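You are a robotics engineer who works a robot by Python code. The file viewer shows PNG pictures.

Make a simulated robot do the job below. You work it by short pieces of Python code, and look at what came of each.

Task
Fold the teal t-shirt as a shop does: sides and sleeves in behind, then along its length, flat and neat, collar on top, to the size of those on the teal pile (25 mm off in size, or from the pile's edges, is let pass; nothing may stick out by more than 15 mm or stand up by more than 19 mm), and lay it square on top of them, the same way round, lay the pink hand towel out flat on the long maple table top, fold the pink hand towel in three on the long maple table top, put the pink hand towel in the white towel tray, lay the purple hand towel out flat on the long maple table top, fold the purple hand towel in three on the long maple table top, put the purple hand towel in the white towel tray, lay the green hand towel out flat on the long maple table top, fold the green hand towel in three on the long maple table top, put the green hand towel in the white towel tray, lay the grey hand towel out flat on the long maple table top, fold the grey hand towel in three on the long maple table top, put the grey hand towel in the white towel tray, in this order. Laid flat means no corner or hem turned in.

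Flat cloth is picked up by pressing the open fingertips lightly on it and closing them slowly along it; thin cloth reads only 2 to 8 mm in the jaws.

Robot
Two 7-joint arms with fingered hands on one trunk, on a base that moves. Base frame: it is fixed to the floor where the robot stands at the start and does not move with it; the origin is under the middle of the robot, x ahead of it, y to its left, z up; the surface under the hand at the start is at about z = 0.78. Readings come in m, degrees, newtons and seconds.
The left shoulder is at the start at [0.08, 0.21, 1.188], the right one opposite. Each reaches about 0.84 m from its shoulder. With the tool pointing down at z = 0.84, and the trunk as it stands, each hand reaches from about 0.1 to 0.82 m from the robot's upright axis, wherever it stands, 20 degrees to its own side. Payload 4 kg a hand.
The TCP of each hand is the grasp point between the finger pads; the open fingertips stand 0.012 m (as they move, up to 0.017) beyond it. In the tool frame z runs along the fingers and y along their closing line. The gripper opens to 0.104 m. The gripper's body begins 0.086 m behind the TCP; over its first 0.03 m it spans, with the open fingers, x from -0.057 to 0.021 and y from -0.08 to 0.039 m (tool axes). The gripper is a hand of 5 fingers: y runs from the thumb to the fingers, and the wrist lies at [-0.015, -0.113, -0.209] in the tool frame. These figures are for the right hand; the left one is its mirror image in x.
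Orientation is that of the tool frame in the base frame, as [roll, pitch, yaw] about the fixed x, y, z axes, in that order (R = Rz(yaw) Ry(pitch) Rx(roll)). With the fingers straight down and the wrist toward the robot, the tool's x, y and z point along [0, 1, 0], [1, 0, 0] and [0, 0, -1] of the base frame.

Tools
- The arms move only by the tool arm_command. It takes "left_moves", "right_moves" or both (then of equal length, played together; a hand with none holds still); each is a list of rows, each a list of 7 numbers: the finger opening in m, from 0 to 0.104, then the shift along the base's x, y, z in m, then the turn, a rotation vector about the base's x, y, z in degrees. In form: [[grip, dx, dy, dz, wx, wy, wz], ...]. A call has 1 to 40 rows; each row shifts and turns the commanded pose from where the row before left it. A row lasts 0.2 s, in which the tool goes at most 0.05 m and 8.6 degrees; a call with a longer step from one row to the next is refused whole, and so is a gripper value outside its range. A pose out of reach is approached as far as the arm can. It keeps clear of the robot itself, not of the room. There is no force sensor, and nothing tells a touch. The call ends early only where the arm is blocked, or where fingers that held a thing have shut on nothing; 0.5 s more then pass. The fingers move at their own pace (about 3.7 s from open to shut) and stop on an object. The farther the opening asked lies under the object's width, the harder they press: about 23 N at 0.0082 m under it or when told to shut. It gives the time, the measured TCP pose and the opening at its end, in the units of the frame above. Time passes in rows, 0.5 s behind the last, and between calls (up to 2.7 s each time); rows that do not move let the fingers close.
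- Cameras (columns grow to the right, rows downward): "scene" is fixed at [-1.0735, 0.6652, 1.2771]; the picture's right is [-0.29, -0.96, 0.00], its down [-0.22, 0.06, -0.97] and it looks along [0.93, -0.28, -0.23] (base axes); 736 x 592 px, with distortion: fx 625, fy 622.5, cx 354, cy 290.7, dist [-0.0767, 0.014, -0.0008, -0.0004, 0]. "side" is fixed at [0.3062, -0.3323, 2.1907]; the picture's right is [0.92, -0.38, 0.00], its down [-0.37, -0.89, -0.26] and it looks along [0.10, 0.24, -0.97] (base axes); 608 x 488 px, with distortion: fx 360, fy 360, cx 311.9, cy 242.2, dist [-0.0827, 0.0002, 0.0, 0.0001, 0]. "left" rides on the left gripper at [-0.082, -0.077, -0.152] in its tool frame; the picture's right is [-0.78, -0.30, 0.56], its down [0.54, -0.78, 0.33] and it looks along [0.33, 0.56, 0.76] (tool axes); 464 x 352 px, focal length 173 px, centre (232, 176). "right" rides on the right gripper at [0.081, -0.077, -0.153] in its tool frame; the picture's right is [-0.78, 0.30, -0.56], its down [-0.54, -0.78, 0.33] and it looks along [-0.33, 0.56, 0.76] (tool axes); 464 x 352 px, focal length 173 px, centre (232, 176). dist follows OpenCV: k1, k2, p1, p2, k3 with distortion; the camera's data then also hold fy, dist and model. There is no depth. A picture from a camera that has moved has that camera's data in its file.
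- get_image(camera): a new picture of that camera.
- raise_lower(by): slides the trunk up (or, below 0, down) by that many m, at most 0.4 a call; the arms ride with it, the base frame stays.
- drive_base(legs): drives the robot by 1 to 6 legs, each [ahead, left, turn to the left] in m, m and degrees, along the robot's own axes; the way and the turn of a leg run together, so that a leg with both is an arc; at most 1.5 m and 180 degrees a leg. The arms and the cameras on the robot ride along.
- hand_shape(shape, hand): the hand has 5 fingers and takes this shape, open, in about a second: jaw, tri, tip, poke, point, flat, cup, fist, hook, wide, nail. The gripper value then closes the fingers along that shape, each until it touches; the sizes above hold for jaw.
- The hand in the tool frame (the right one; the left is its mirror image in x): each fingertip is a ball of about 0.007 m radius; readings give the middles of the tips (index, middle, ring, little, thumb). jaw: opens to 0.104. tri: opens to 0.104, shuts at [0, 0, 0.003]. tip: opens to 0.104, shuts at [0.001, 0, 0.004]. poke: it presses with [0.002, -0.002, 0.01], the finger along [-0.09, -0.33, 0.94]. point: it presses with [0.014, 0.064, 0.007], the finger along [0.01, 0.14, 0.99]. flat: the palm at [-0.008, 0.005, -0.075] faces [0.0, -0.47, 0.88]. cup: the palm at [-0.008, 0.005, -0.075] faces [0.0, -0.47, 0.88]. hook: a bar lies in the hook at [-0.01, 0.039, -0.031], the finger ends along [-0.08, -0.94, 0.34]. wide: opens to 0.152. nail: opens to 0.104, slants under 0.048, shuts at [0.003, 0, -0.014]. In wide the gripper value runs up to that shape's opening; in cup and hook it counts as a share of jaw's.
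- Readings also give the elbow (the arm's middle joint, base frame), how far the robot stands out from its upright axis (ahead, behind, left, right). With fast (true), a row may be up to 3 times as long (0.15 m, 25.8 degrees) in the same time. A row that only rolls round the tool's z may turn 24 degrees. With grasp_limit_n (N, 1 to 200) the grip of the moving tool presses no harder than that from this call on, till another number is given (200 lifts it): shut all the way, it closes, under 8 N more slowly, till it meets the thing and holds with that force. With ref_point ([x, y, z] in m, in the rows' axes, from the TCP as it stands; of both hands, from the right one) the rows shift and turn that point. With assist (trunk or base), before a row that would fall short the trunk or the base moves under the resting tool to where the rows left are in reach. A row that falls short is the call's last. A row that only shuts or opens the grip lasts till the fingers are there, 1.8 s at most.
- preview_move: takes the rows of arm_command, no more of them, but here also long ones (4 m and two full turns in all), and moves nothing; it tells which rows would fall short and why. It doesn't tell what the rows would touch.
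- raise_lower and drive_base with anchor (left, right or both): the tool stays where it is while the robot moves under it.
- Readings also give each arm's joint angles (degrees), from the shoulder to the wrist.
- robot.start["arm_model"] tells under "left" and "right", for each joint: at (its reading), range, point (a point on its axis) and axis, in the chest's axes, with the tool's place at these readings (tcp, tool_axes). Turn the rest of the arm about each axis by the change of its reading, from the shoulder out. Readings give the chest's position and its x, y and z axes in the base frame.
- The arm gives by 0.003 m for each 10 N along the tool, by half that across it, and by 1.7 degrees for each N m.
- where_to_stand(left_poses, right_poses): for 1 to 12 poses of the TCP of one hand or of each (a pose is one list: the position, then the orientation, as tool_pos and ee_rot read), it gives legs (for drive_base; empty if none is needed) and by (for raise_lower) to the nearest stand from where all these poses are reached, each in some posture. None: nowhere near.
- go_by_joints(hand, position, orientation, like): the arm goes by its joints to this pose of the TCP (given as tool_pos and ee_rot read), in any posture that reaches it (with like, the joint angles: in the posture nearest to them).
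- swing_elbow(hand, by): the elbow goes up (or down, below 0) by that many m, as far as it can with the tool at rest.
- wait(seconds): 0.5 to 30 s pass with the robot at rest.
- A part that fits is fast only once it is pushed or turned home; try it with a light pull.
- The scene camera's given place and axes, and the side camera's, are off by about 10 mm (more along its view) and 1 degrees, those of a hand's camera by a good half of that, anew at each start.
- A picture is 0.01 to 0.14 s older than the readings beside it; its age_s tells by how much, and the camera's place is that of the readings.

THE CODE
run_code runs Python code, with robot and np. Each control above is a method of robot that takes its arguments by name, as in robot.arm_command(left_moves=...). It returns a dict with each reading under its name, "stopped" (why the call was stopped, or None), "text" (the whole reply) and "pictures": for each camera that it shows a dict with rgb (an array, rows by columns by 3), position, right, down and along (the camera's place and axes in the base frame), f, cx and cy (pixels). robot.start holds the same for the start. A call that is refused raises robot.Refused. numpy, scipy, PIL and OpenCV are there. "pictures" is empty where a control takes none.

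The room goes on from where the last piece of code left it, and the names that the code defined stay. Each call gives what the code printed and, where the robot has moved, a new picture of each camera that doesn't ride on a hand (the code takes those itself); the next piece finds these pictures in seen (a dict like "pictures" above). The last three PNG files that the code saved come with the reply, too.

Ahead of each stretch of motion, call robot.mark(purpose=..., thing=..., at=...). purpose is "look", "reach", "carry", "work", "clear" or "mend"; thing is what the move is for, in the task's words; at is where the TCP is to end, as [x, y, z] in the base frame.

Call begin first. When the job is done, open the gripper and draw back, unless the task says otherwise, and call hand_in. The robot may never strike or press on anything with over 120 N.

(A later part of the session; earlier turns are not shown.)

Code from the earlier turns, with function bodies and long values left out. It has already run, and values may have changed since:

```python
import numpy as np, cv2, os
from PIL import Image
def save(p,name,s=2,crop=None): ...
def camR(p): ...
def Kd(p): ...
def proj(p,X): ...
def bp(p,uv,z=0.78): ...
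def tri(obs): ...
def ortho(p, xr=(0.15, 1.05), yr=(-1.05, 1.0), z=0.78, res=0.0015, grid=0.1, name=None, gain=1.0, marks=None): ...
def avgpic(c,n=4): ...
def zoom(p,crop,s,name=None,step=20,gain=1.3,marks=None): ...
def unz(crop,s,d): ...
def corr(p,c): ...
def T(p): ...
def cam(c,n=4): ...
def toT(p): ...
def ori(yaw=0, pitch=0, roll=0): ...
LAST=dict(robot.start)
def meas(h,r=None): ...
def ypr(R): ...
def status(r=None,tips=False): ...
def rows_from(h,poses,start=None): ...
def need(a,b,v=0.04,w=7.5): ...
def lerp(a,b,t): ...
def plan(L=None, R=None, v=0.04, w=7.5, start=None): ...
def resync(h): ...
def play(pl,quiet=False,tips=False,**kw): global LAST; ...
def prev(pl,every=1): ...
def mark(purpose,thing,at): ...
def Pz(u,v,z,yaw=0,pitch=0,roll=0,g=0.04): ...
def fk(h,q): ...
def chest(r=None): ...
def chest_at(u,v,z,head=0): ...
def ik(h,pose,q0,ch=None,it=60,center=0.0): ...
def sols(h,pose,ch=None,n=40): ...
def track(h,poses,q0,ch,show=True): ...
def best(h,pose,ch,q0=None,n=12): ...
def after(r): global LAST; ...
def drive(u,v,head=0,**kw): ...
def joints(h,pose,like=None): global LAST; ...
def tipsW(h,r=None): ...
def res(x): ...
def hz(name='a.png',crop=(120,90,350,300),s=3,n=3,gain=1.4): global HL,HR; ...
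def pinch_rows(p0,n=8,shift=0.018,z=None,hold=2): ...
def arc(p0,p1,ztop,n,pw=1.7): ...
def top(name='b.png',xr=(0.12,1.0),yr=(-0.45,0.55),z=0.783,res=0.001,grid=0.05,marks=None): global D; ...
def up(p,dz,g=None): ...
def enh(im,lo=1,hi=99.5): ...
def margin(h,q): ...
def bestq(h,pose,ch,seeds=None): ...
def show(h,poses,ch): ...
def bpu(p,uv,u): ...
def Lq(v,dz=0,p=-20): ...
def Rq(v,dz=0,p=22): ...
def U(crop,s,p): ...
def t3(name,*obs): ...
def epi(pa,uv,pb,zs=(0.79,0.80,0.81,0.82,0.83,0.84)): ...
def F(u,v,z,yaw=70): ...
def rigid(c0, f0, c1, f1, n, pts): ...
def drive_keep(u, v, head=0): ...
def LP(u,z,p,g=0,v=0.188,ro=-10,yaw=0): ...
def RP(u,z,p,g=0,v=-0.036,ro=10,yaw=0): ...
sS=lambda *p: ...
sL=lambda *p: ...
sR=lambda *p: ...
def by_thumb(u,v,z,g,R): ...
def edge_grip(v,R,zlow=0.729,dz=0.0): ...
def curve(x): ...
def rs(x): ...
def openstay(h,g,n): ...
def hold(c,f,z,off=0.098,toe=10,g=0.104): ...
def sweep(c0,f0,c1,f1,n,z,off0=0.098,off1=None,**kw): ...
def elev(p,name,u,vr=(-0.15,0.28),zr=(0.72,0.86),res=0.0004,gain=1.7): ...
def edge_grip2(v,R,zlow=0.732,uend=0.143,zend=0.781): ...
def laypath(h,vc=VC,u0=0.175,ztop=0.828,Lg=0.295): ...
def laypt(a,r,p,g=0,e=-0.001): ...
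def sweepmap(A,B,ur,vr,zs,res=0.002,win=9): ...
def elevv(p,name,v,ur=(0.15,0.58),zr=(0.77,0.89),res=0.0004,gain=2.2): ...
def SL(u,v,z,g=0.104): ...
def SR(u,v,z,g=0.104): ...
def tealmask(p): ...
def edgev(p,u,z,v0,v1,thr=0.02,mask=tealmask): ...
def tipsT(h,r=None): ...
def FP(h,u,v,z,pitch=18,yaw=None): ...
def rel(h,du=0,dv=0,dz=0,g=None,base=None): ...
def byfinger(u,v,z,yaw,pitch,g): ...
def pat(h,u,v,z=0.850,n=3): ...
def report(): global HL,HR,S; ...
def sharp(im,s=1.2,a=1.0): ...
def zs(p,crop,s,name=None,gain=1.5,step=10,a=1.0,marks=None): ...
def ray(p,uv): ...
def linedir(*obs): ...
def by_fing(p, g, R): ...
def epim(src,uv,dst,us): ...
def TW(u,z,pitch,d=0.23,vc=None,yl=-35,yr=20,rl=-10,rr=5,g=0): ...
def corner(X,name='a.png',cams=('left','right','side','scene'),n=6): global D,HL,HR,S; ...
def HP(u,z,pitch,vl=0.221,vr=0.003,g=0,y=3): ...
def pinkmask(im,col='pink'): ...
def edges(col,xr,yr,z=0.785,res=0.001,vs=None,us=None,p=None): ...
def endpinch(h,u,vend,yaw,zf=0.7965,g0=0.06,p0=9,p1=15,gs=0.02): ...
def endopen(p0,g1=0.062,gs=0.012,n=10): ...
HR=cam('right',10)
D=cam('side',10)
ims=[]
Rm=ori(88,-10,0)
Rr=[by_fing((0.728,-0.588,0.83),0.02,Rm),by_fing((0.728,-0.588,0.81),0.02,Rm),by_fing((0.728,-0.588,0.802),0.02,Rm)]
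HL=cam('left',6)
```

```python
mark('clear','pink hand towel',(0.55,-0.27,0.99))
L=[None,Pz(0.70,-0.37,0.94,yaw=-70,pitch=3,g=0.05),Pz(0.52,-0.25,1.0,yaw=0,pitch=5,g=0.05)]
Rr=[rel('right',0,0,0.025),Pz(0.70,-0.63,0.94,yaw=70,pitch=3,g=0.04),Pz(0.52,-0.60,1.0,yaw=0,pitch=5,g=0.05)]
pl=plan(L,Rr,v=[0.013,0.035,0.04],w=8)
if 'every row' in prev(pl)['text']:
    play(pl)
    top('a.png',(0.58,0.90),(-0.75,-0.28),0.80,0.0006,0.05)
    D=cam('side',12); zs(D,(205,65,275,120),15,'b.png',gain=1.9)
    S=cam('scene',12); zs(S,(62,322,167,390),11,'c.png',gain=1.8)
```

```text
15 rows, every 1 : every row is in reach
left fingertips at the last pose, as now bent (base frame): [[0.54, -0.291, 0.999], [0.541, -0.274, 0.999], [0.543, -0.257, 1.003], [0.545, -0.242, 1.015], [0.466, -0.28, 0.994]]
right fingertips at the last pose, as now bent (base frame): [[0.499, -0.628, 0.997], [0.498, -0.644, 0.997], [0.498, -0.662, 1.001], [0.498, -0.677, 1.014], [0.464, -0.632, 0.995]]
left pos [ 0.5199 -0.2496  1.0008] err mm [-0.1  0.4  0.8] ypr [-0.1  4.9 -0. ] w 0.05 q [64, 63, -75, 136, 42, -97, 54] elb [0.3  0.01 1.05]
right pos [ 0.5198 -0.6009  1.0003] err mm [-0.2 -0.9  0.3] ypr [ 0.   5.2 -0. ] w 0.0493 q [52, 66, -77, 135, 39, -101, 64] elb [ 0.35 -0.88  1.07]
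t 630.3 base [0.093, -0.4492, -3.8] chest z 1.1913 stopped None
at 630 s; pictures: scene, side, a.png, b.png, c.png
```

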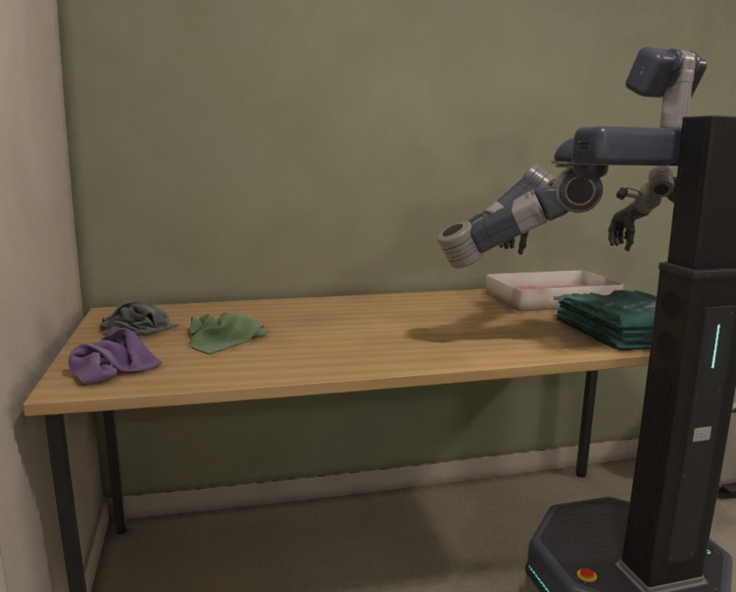

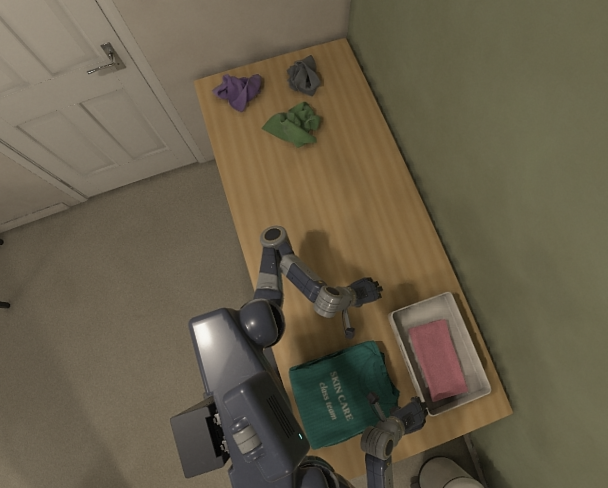

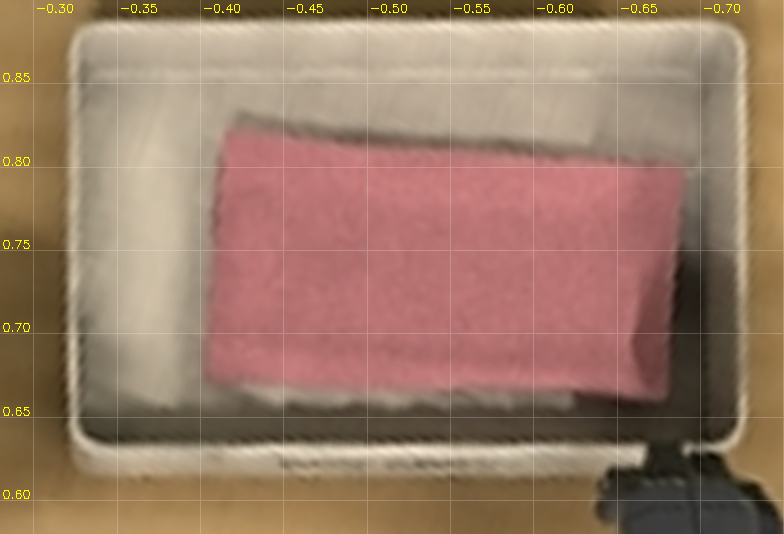

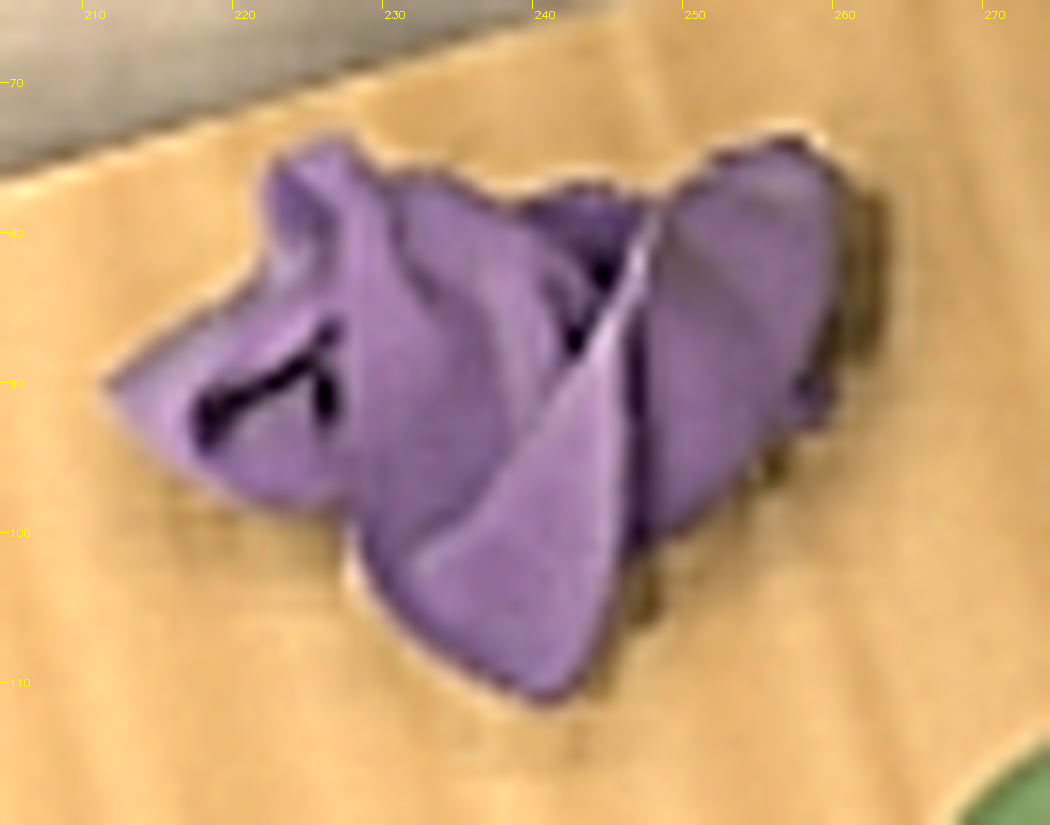

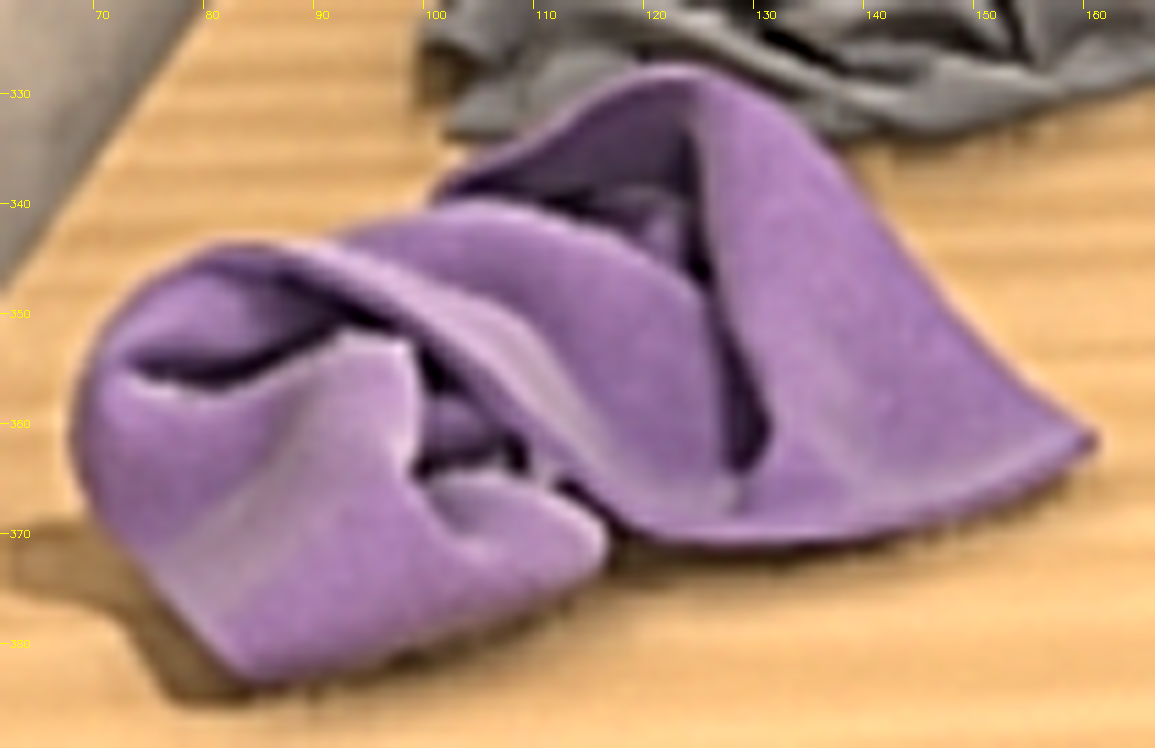

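```python
mark('reach','purple hand towel',(0.33,0.73,0.80))
drive(-0.20,0.38)
HL=cam('left',5)
zoom(HL,(0,0,464,352),2.0,'a.png',gain=1.5)
top('b.png',(0.58,0.90),(-0.75,-0.28),0.80,0.0006,0.05)
```

```text
left pos [0.1978 0.5773 1.0002] err mm [0. 0. 0.] ypr [-0.3  4.8  0.1] w 0.05 q [64, 63, -75, 136, 42, -97, 53] elb [-0.02  0.84  1.05]
right pos [0.1971 0.226  1.0006] err mm [0. 0. 0.] ypr [ 0.   5.2 -0. ] w 0.0493 q [52, 66, -77, 135, 40, -101, 64] elb [ 0.03 -0.06  1.07]
t 635.1 base [-0.1789, 0.3956, -3.9] chest z 1.1913 stopped None
base T [-0.204  0.384  0.   ]
at 635 s; pictures: scene, side, a.png, b.png
```

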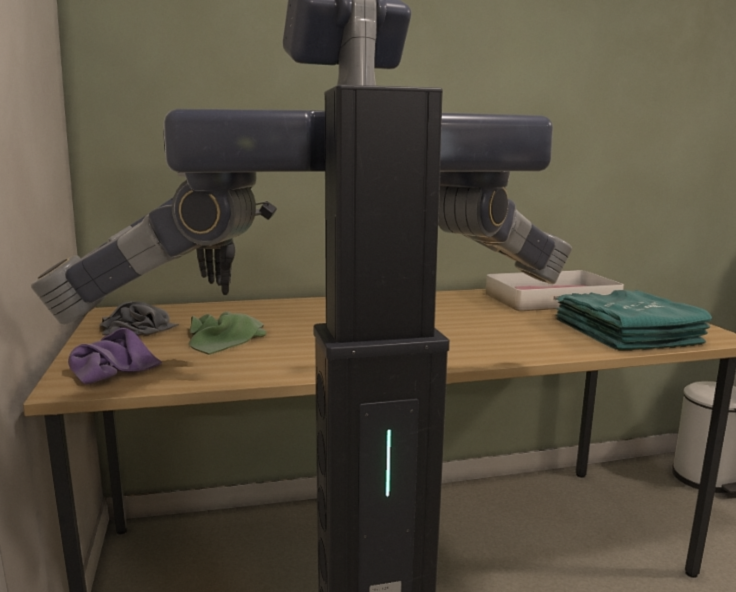

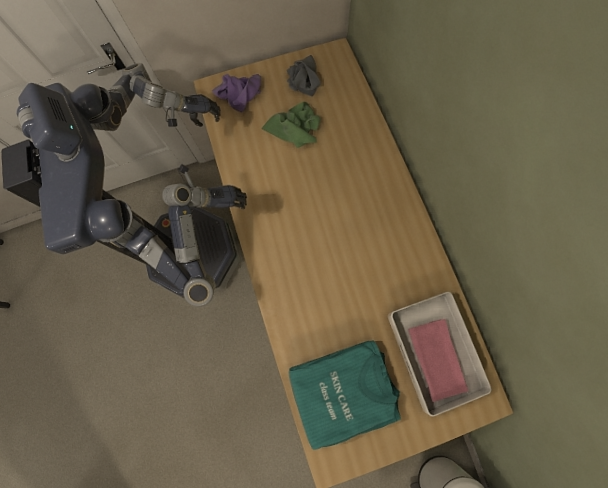

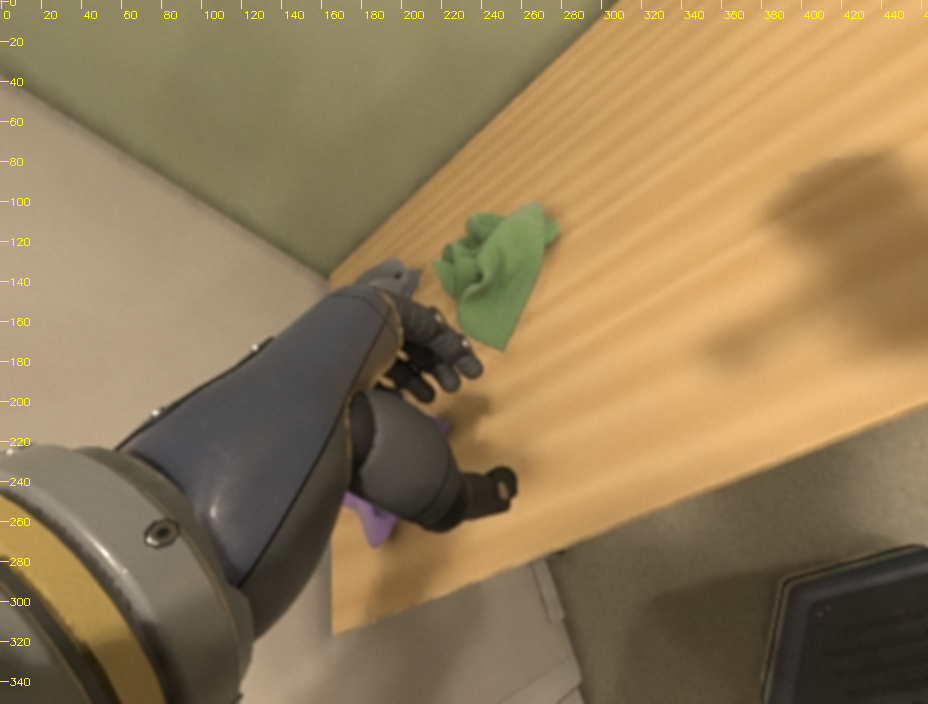

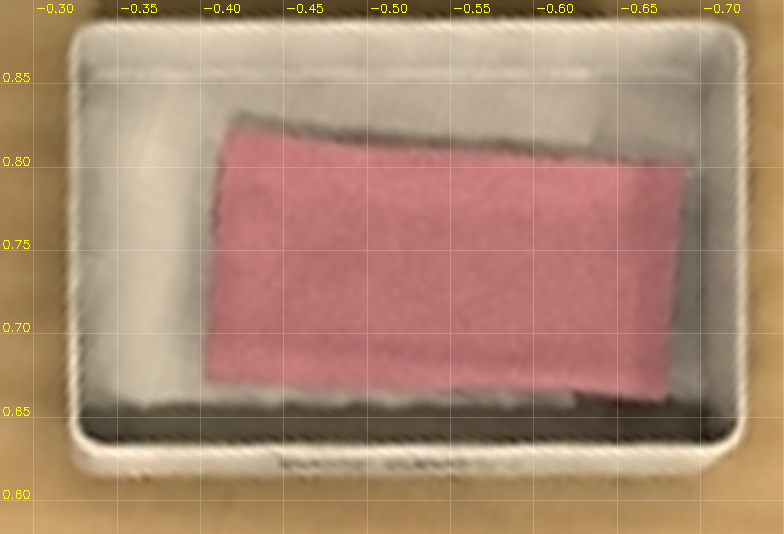

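```python
pl=plan(L=[Pz(0.35,0.77,0.93,yaw=0,pitch=2,g=0.05)])
if 'every row' in prev(pl)['text']:
    play(pl)
    HL=cam('left',8)
    zs(HL,(170,130,310,290),6.5,'a.png',gain=1.9)
    print(LAST['stands out'])
```

```text
7 rows, every 1 : every row is in reach
left fingertips at the last pose, as now bent (base frame): [[0.43, 0.739, 0.927], [0.432, 0.756, 0.927], [0.433, 0.772, 0.931], [0.435, 0.787, 0.943], [0.365, 0.749, 0.926]]
left pos [0.3499 0.7703 0.9292] err mm [-0.1  0.3 -0.8] ypr [ 0.   2.3 -0.1] w 0.05 q [71, 63, -72, 89, 55, -66, 10] elb [-0.05  0.85  1.05]
right pos [0.1966 0.2274 1.001 ] err mm [-0.5  1.4  0.4] ypr [ 0.   5.2 -0.1] w 0.0493 q [52, 67, -76, 135, 40, -101, 64] elb [ 0.03 -0.06  1.07]
t 637.6 base [-0.1789, 0.3957, -3.9] chest z 1.1906 stopped None
[0.62, 0.27, 0.53, 0.51]
at 638 s; pictures: scene, side, a.png
```

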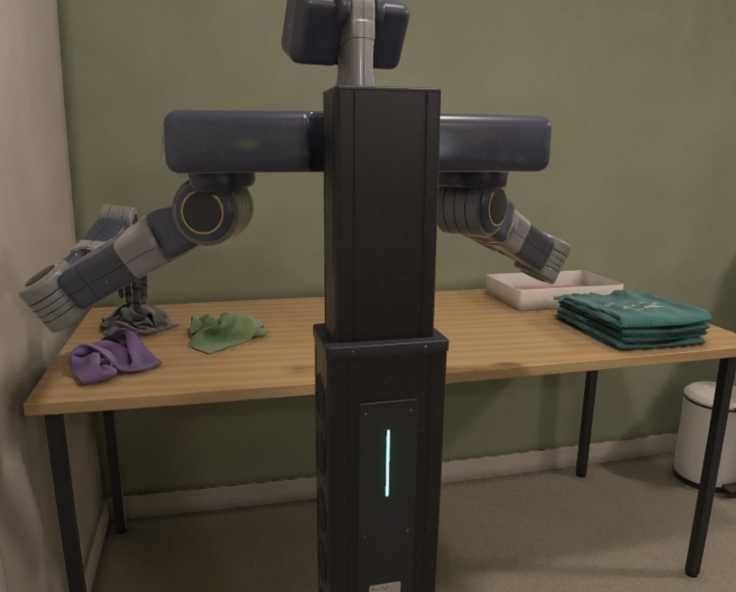

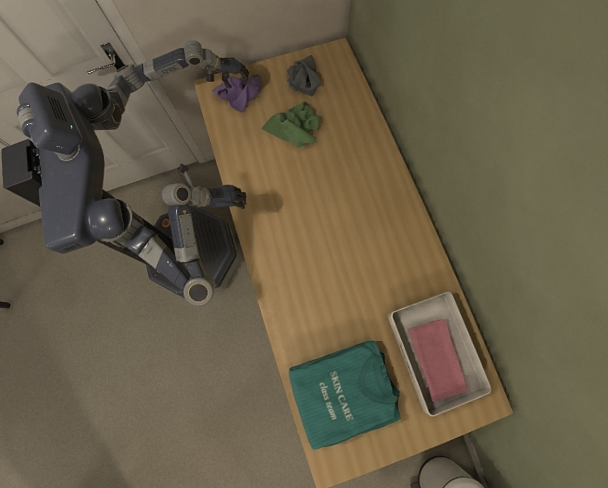

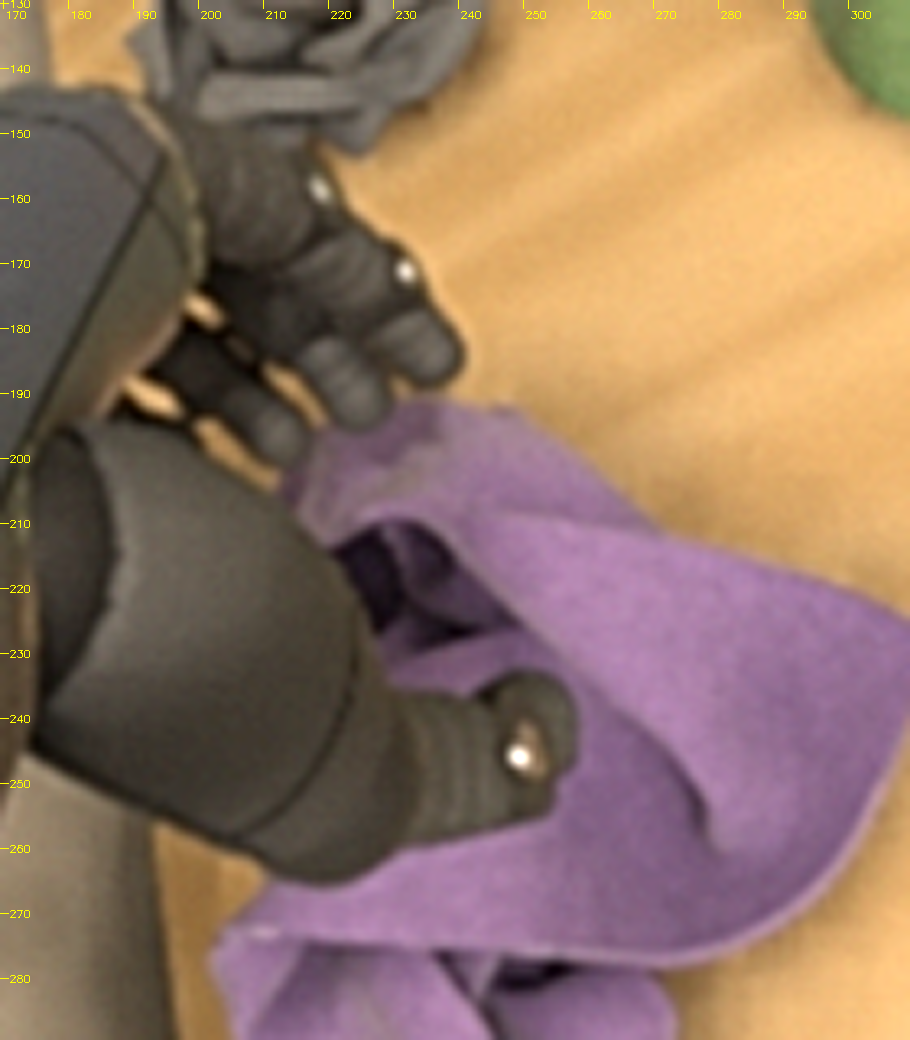

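```python
zs(HL,(190,175,340,352),6,'a.png',gain=1.7)
S=cam('scene',8)
t3('tip',(HL,(314,226)),(S,(161.3,361.3)))
```

```text
tip [0.334 0.729 0.787] [[-0.4, 0.2], [0.3, 0.0]]
at 638 s; pictures: a.png
```

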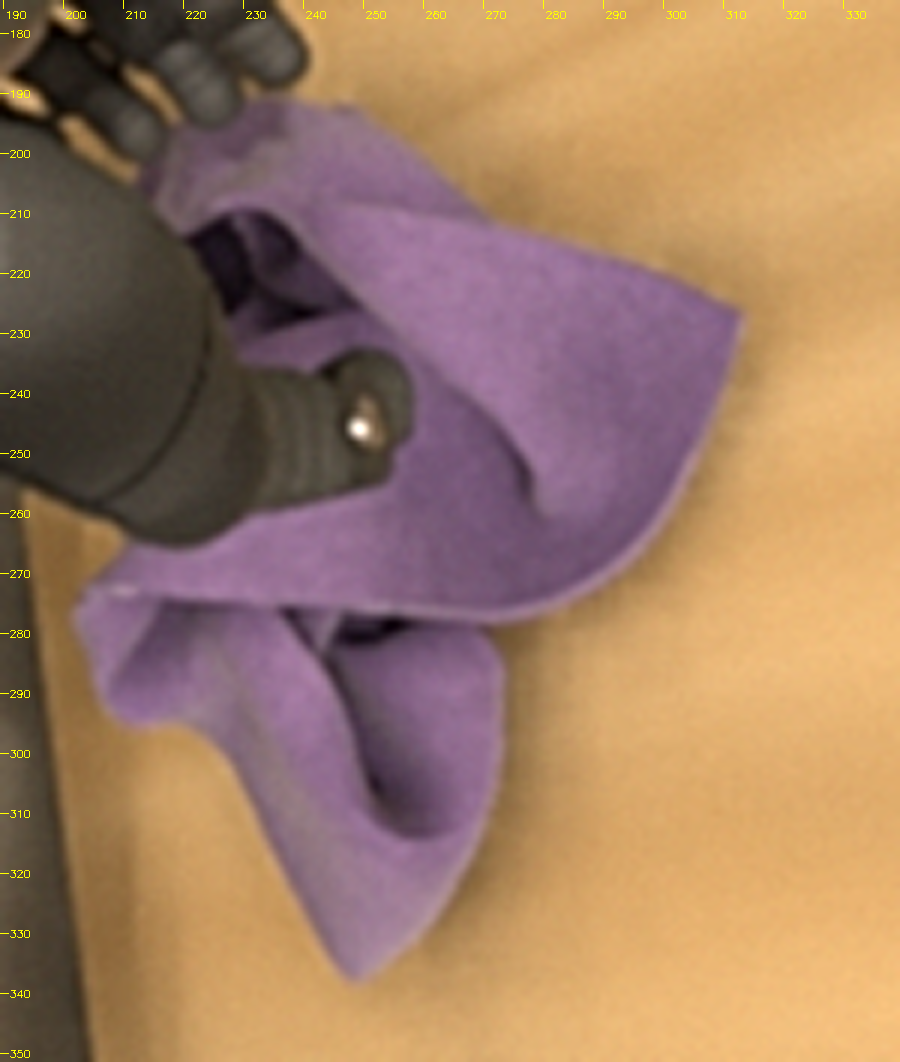

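```python
tip=t3('tip',(HL,(314,226)),(S,(161.3,361.3)))
def match(pa,uv,pb,poly,ts=np.arange(0.12,0.6,0.001)):
    # point seen at uv in pa that lies on the polyline poly in pb
    q=toT(pa); X=np.array(q['position'])+ts[:,None]*ray(q,uv)[0]; w=proj(toT(pb),X); poly=np.array(poly,float)
    P=np.vstack([np.linspace(poly[i],poly[i+1],40) for i in range(len(poly)-1)])
    d=np.linalg.norm(w[:,None]-P[None],axis=2).min(1); i=d.argmin(); return X[i],round(d[i],2)
far=[(161,360),(155,355.5),(148,348),(141,339),(133,331)]
near=[(161,362),(155,366),(148,369),(138,371),(125,371)]
for uv in[(305,222),(297,219),(285,215.5),(272,212)]:
    X,e=match(HL,uv,S,far); print('far',np.round(X,3),e,round(np.linalg.norm(X-tip),3))
for uv in[(311,238),(307,249),(300,261)]:
    X,e=match(HL,uv,S,near); print('near',np.round(X,3),e,round(np.linalg.norm(X-tip),3))
zs(S,(130,335,170,378),22,'a.png',gain=1.7)
```

```text
tip [0.334 0.729 0.787] [[-0.4, 0.2], [0.3, 0.0]]
far [0.344 0.736 0.792] 0.05 0.013
far [0.352 0.744 0.797] 0.1 0.025
far [0.361 0.756 0.808] 0.14 0.044
far [0.371 0.769 0.823] 0.14 0.064
near [0.322 0.741 0.782] 0.03 0.018
near [0.31  0.755 0.78 ] 0.09 0.036
near [0.299 0.772 0.781] 0.02 0.056
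at 638 s; pictures: a.png
```

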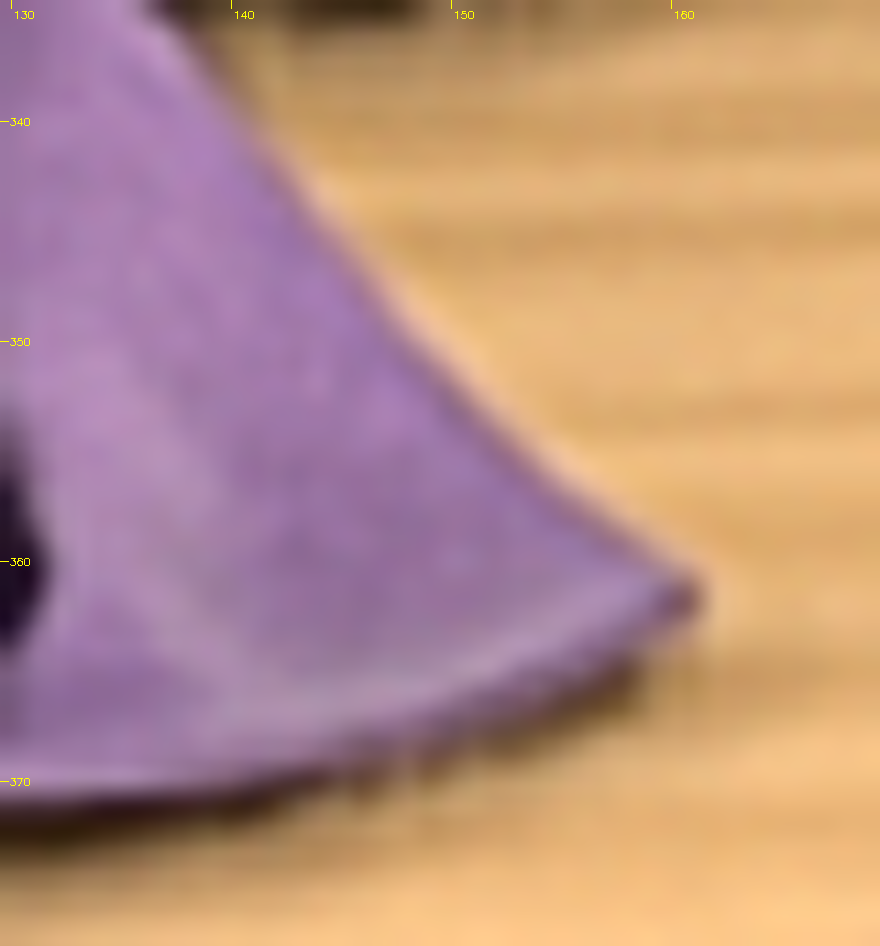

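```python
def scoop(Tp,yaw,pitch=-35,g0=0.035,zf=0.7885):
    R=ori(yaw,pitch,0); yh=np.array([np.cos(np.radians(yaw)),np.sin(np.radians(yaw))]); c=np.cos(np.radians(pitch))
    def at(g,dz=0): 
        f=np.array(Tp)+yh*(max(g,0.003)+0.014)*c; p,_,_=by_fing((f[0],f[1],zf+dz),max(g,0.003),R); return (p,R,g)
    pre=[at(g0,0.05),at(g0,0.012),at(g0)]
    n=int(round(g0/0.005)); rows=[at(max(0,g0-0.005*(i+1))) for i in range(n)]
    return pre,rows+[rows[-1]]*3
pre,rows=scoop((0.3295,0.7535),-25)
pre[0]=(pre[0][0]+np.array([0,-0.01,0]),pre[0][1],pre[0][2])
pl=plan(L=pre,v=[0.03,0.018,0.006])
w,qs=track('left',pl['left']+rows,LAST['left_joint angles'],chest(),show=False); print(round(w),np.round(qs[-1]),max(ik('left',p,q,chest(),it=1)[2][3][1] for p,q in zip(pl['left'],qs)))
mark('reach','purple hand towel',(0.336,0.75,0.795))
if 'every row' in prev(pl)['text']:
    play(pl,tips=True)
    HL=cam('left',6); zs(HL,(190,150,310,270),8,'a.png',gain=1.9)
```

```text
32 [ 41.  69. -84.  44.  72. -77. -21.] 0.8483649896989911
11 rows, every 1 : every row is in reach
left fingertips at the last pose, as now bent (base frame): [[0.414, 0.704, 0.784], [0.423, 0.718, 0.783], [0.433, 0.732, 0.787], [0.448, 0.741, 0.795], [0.371, 0.734, 0.822]]
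left pos [0.3501 0.7433 0.8053] err mm [ 0.3 -0.8 -0.5] ypr [-25.  -35.1  -0.2] w 0.0364 q [39, 69, -80, 43, 69, -80, -21] elb [0.08 0.78 1.08]
   tips [[-0.0058, 0.0254, 0.0042], [0.0117, 0.0247, 0.0041], [0.0281, 0.0249, 0.0008], [0.0427, 0.0271, -0.012], [0.0001, -0.0258, 0.003]] low z [0.7803 0.7807 0.7832 0.7924 0.8107]
right pos [0.1965 0.2272 1.001 ] err mm [-0.6  1.2  0.4] ypr [ 0.   5.2 -0.1] w 0.0493 q [52, 67, -76, 136, 40, -101, 64] elb [ 0.03 -0.06  1.07]
   tips [[0.0062, 0.0312, 0.0044], [-0.0104, 0.0319, 0.0047], [-0.0278, 0.0325, 0.0], [-0.0429, 0.0339, -0.0113], [-0.0018, -0.0332, 0.0028]] low z [0.9924 0.9922 0.997  1.0084 0.9882]
t 640.4 base [-0.1789, 0.3957, -3.9] chest z 1.1905 stopped None
at 640 s; pictures: scene, side, a.png
```

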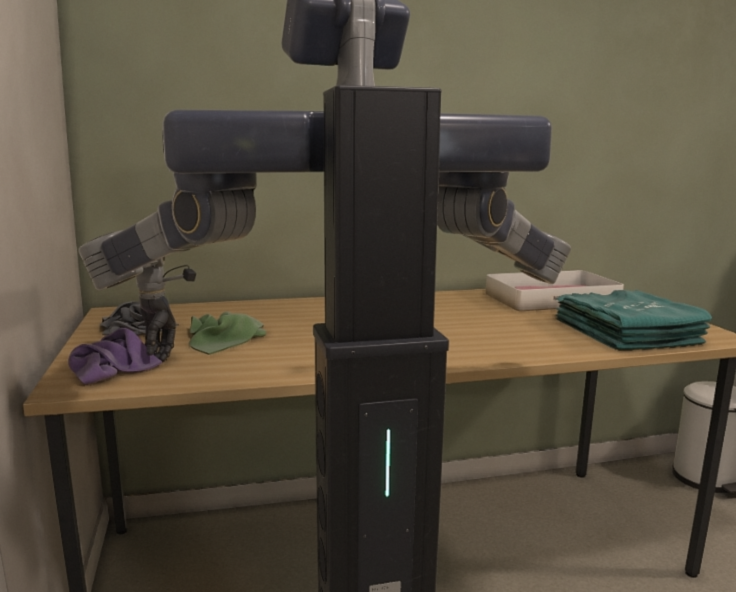

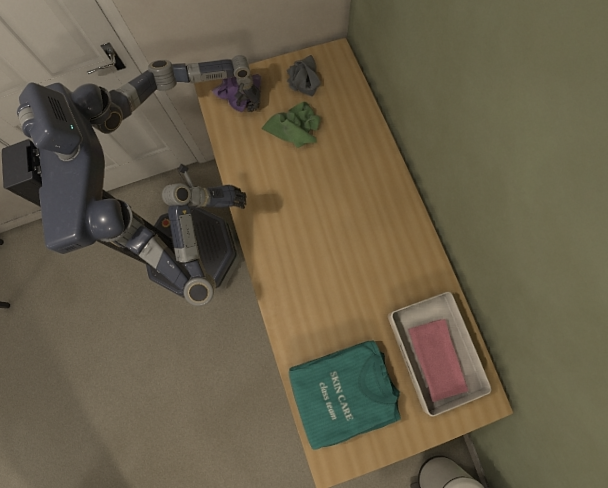

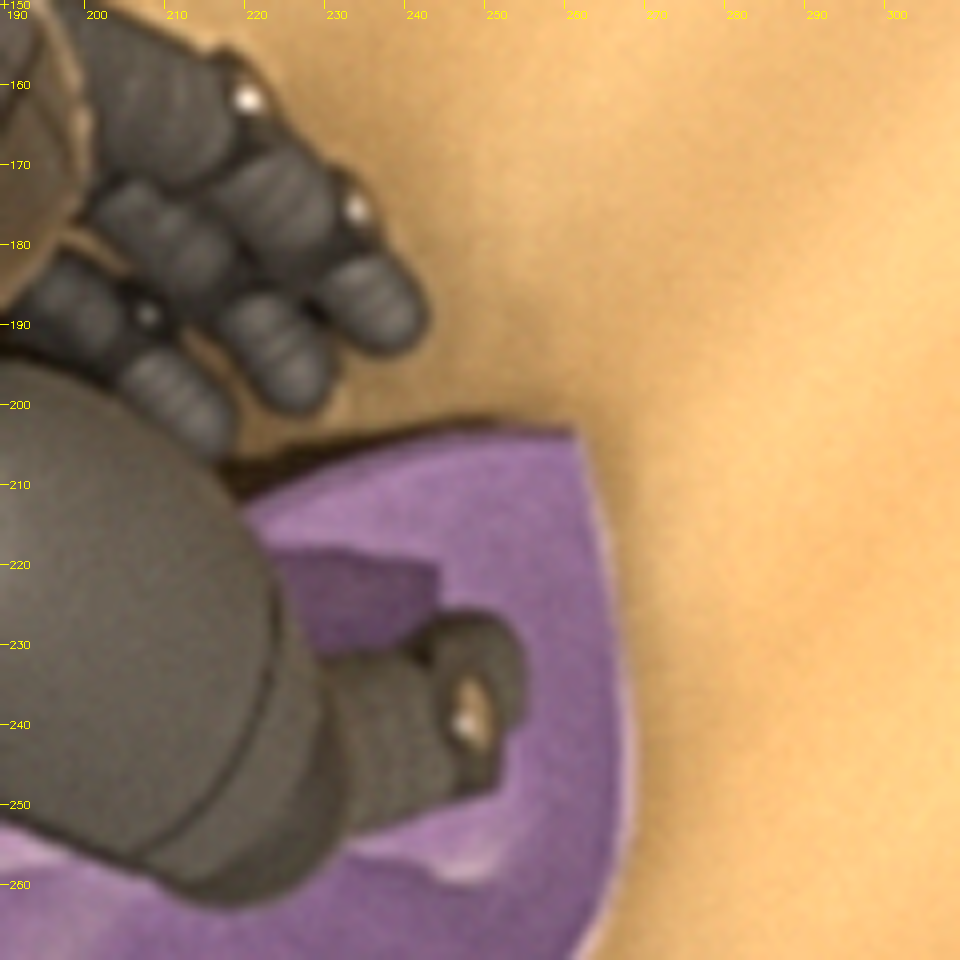

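```python
yh=np.array([np.cos(np.radians(-25)),np.sin(np.radians(-25)),0])
p,R,g=pre[-1]
rr=[(p-yh*0.007,R,g),(p-yh*0.014,R,g)]+[(q[0]-yh*0.014*q[2]/0.035,q[1],q[2]) for q in rows]
play({'left':rr})
HL=cam('left',5); zs(HL,(190,150,310,270),8,'a.png',gain=1.9)
```

```text
left pos [0.3386 0.749  0.7964] err mm [ 0.7 -0.6 -0.3] ypr [-25.  -35.1  -0.2] w 0.0 q [41, 68, -80, 45, 68, -79, -21] elb [0.07 0.79 1.07]
right pos [0.1966 0.2272 1.001 ] err mm [-0.5  1.2  0.4] ypr [ 0.   5.2 -0.1] w 0.0493 q [52, 67, -76, 136, 40, -101, 64] elb [ 0.03 -0.06  1.07]
t 643.3 base [-0.1789, 0.3957, -3.9] chest z 1.1905 stopped None
at 643 s; pictures: scene, side, a.png
```

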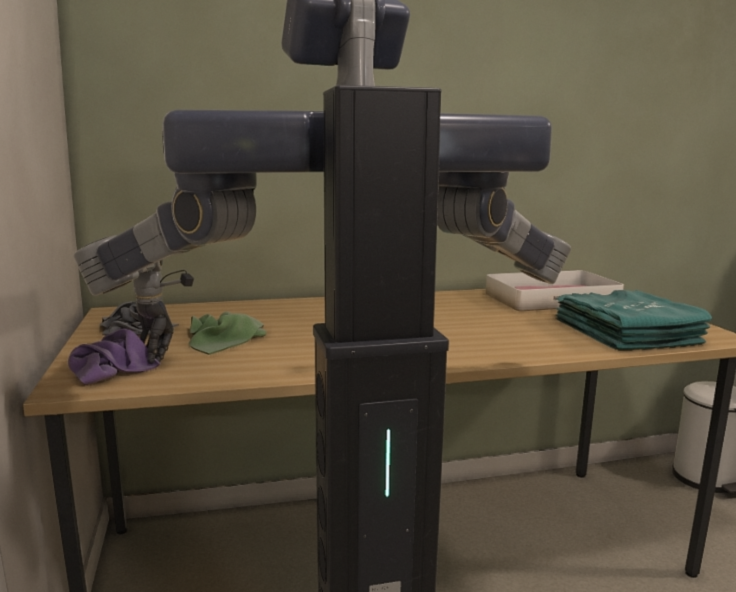

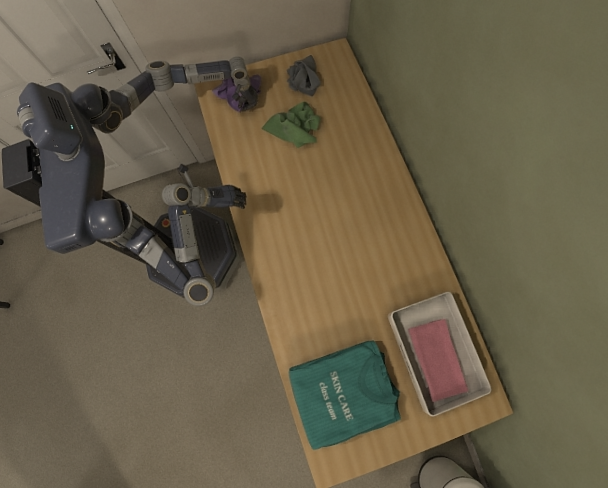

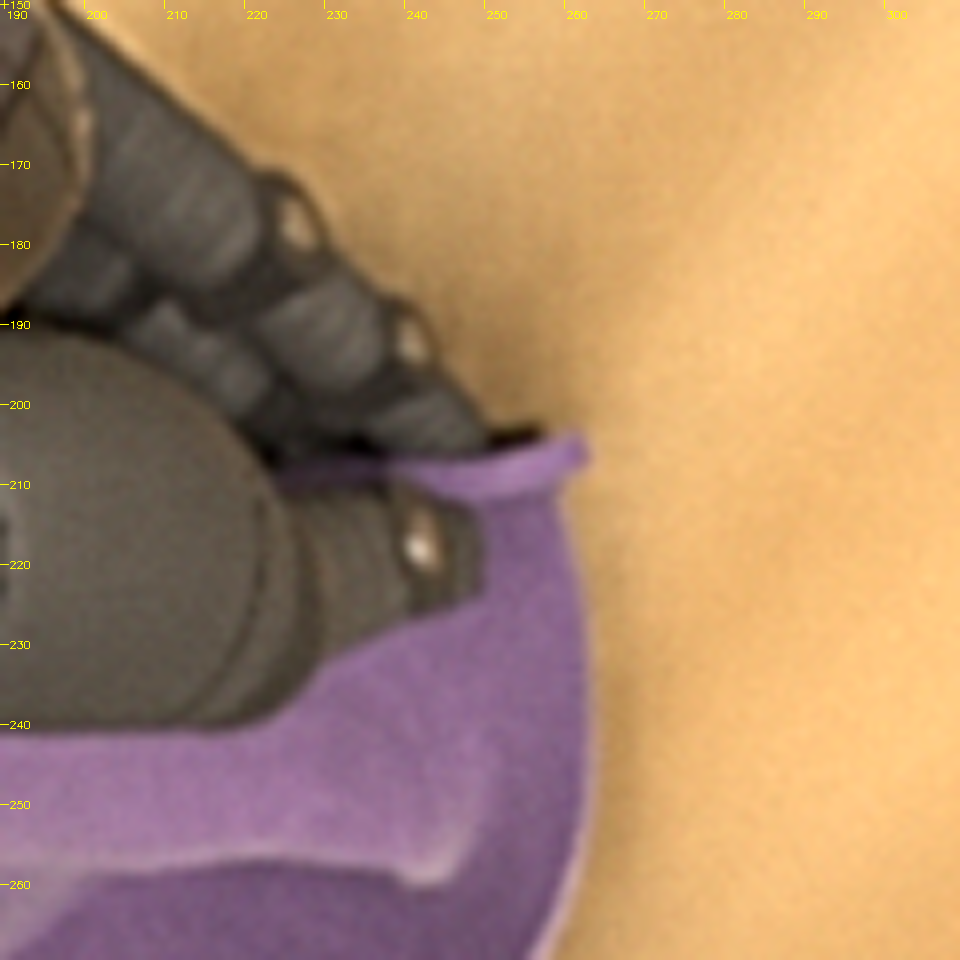

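```python
mark('carry','purple hand towel',(0.30,0.20,1.31))
way=[Pz(0.335,0.745,0.83,yaw=-25,pitch=-30,g=0),Pz(0.31,0.71,1.0,yaw=-25,pitch=-10,roll=-20,g=0),Pz(0.29,0.63,1.2,yaw=-20,pitch=10,roll=-40,g=0),Pz(0.30,0.50,1.31,yaw=-15,pitch=20,roll=-50,g=0)]
pl=plan(L=way,v=[0.015,0.035,0.035,0.03])
w,qs=track('left',pl['left'],LAST['left_joint angles'],chest(),show=False); print(round(w),np.round(qs[-1]),max(ik('left',p,q,chest(),it=1)[2][3][1] for p,q in zip(pl['left'],qs)))
if 'every row' in prev(pl)['text']:
    play(pl)
    S=cam('scene',3);D=cam('side',3);HL=cam('left',3)
    zs(S,(200,110,330,350),4,'a.png',gain=1.5)
    zs(D,(185,45,295,170),7,'b.png',gain=1.5)
    zoom(HL,(0,0,464,352),2,'c.png',gain=1.5)
```

```text
32 [ 49.  84. -37.  91. 101. -71.  36.] 0.8709958417214281
22 rows, every 1 : every row is in reach
left fingertips at the last pose, as now bent (base frame): [[0.333, 0.471, 1.313], [0.34, 0.482, 1.298], [0.344, 0.495, 1.289], [0.353, 0.512, 1.286], [0.325, 0.479, 1.304]]
left pos [0.3004 0.4994 1.3104] err mm [ 0.4 -0.6  0.4] ypr [-14.6  19.9 -50.5] w 0.0 q [51, 86, -40, 92, 104, -68, 37] elb [0.06 0.83 1.16]
right pos [0.1967 0.2275 1.0014] err mm [-0.4  1.5  0.8] ypr [ 0.   5.2 -0.1] w 0.0493 q [53, 66, -77, 136, 39, -101, 64] elb [ 0.02 -0.06  1.07]
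t 648.8 base [-0.1789, 0.3957, -3.9] chest z 1.1928 stopped None
at 649 s; pictures: scene, side, a.png, b.png, c.png
```

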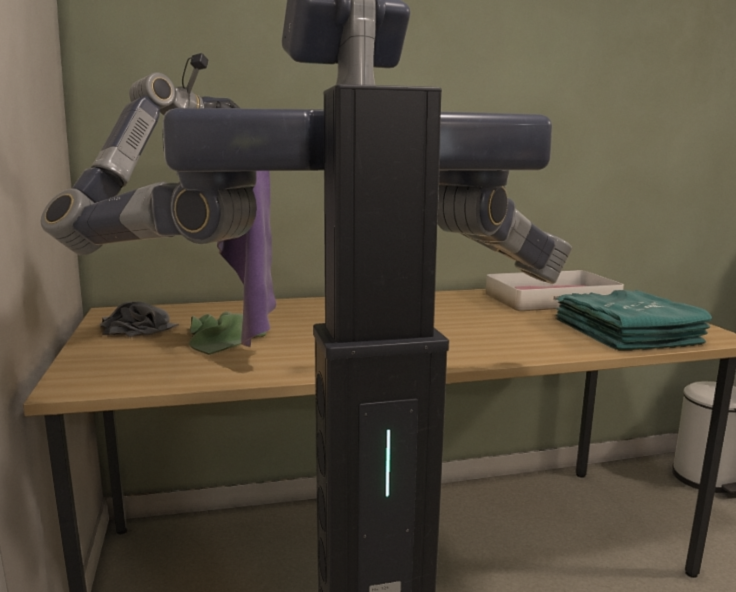

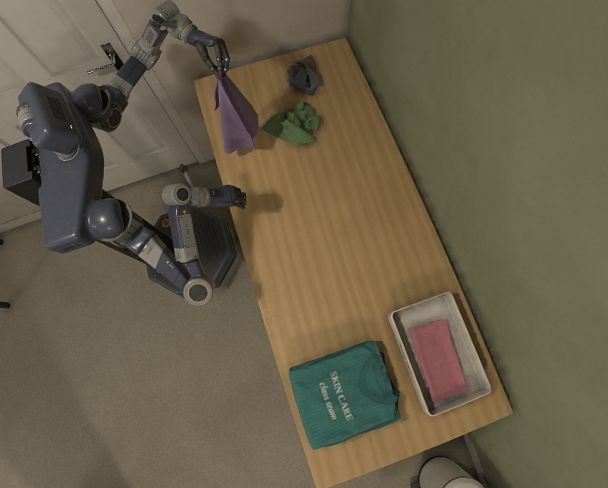

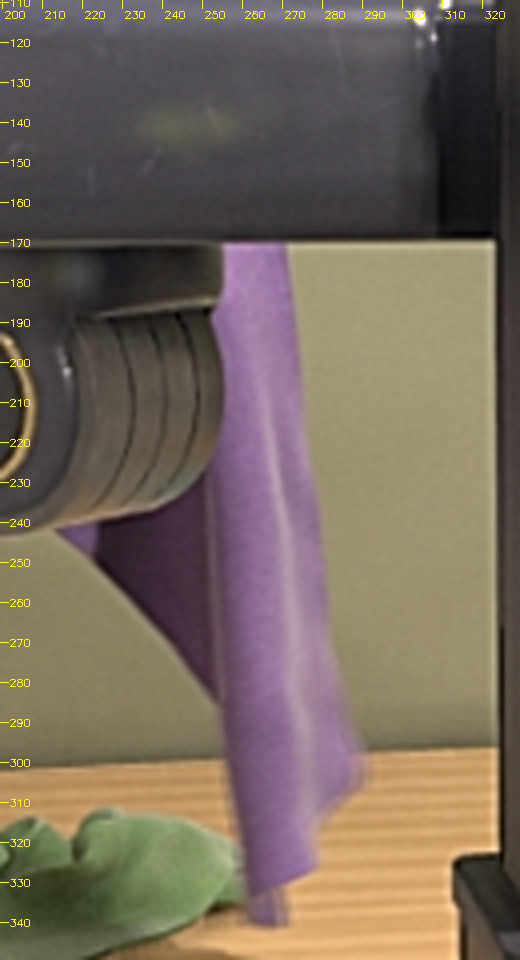

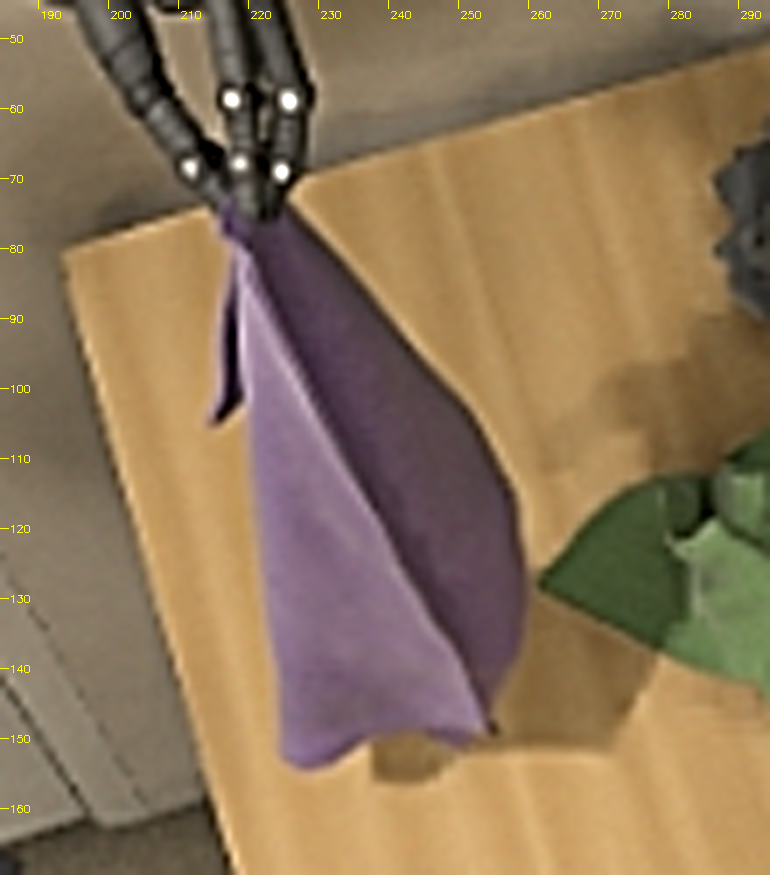

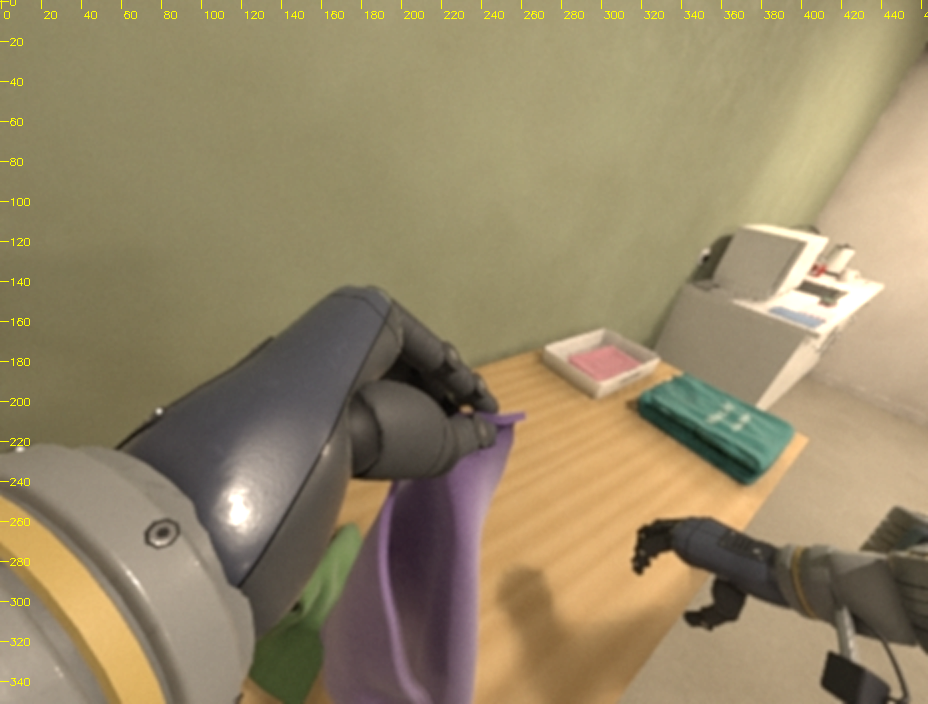

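```python
L=[Pz(0.34,0.48,1.32,yaw=45,pitch=20,roll=-30,g=0)]
Rr=[Pz(0.26,0.27,1.08,yaw=0,pitch=0,roll=85,g=0.05)]
pl=plan(L,Rr,v=0.03,w=6)
for h in pl:
    w,qs=track(h,pl[h],LAST[h+'_joint angles'],chest(),show=False); print(h,round(w),np.round(qs[-1]))
if 'every row' in prev(pl)['text']:
    play(pl)
    drive(-0.20,0.10)
    S=cam('scene',3);D=cam('side',3);HR=cam('right',3)
    zs(S,(330,150,470,350),5,'a.png',gain=1.6)
    zs(D,(215,130,325,260),7,'b.png',gain=1.5)
    zoom(HR,(0,0,464,352),2.2,'c.png',gain=1.6)
```

```text
left 6 [  25.  118.  -60.   91.   53. -109.  102.]
right 13 [ 67.  22. -54. 110.  89. -65.  35.]
15 rows, every 1 : every row is in reach
left fingertips at the last pose, as now bent (base frame): [[0.38, 0.456, 1.321], [0.37, 0.47, 1.311], [0.358, 0.479, 1.307], [0.346, 0.494, 1.31], [0.367, 0.455, 1.314]]
right fingertips at the last pose, as now bent (base frame): [[0.31, 0.256, 1.085], [0.31, 0.254, 1.068], [0.309, 0.249, 1.052], [0.311, 0.236, 1.038], [0.245, 0.258, 1.078]]
left pos [0.3406 0.48   1.3194] err mm [ 0.6 -0.  -0.6] ypr [ 45.   20.2 -30.2] w 0.0 q [20, 112, -54, 91, 43, -116, 96] elb [0.14 0.71 1.29]
right pos [0.2614 0.2707 1.0794] err mm [ 1.4  0.7 -0.6] ypr [-0.3 -0.2 85.1] w 0.0493 q [71, 24, -59, 110, 90, -62, 35] elb [-0.1   0.06  0.91]
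t 656.3 base [-0.1789, 0.3957, -3.9] chest z 1.1916 stopped None
left pos [0.3443 0.1945 1.3202] err mm [0. 0. 0.] ypr [ 44.8  20.2 -30.1] w 0.0 q [20, 112, -54, 91, 43, -116, 96] elb [0.14 0.42 1.29]
right pos [ 0.2641 -0.015   1.0797] err mm [0. 0. 0.] ypr [-0.4 -0.2 85.1] w 0.0493 q [71, 24, -59, 110, 90, -62, 35] elb [-0.1  -0.22  0.91]
t 659.0 base [-0.1966, 0.1124, -4.1] chest z 1.1916 stopped None
base T [-0.203  0.1    0.   ]
at 659 s; pictures: scene, side, a.png, b.png, c.png
```

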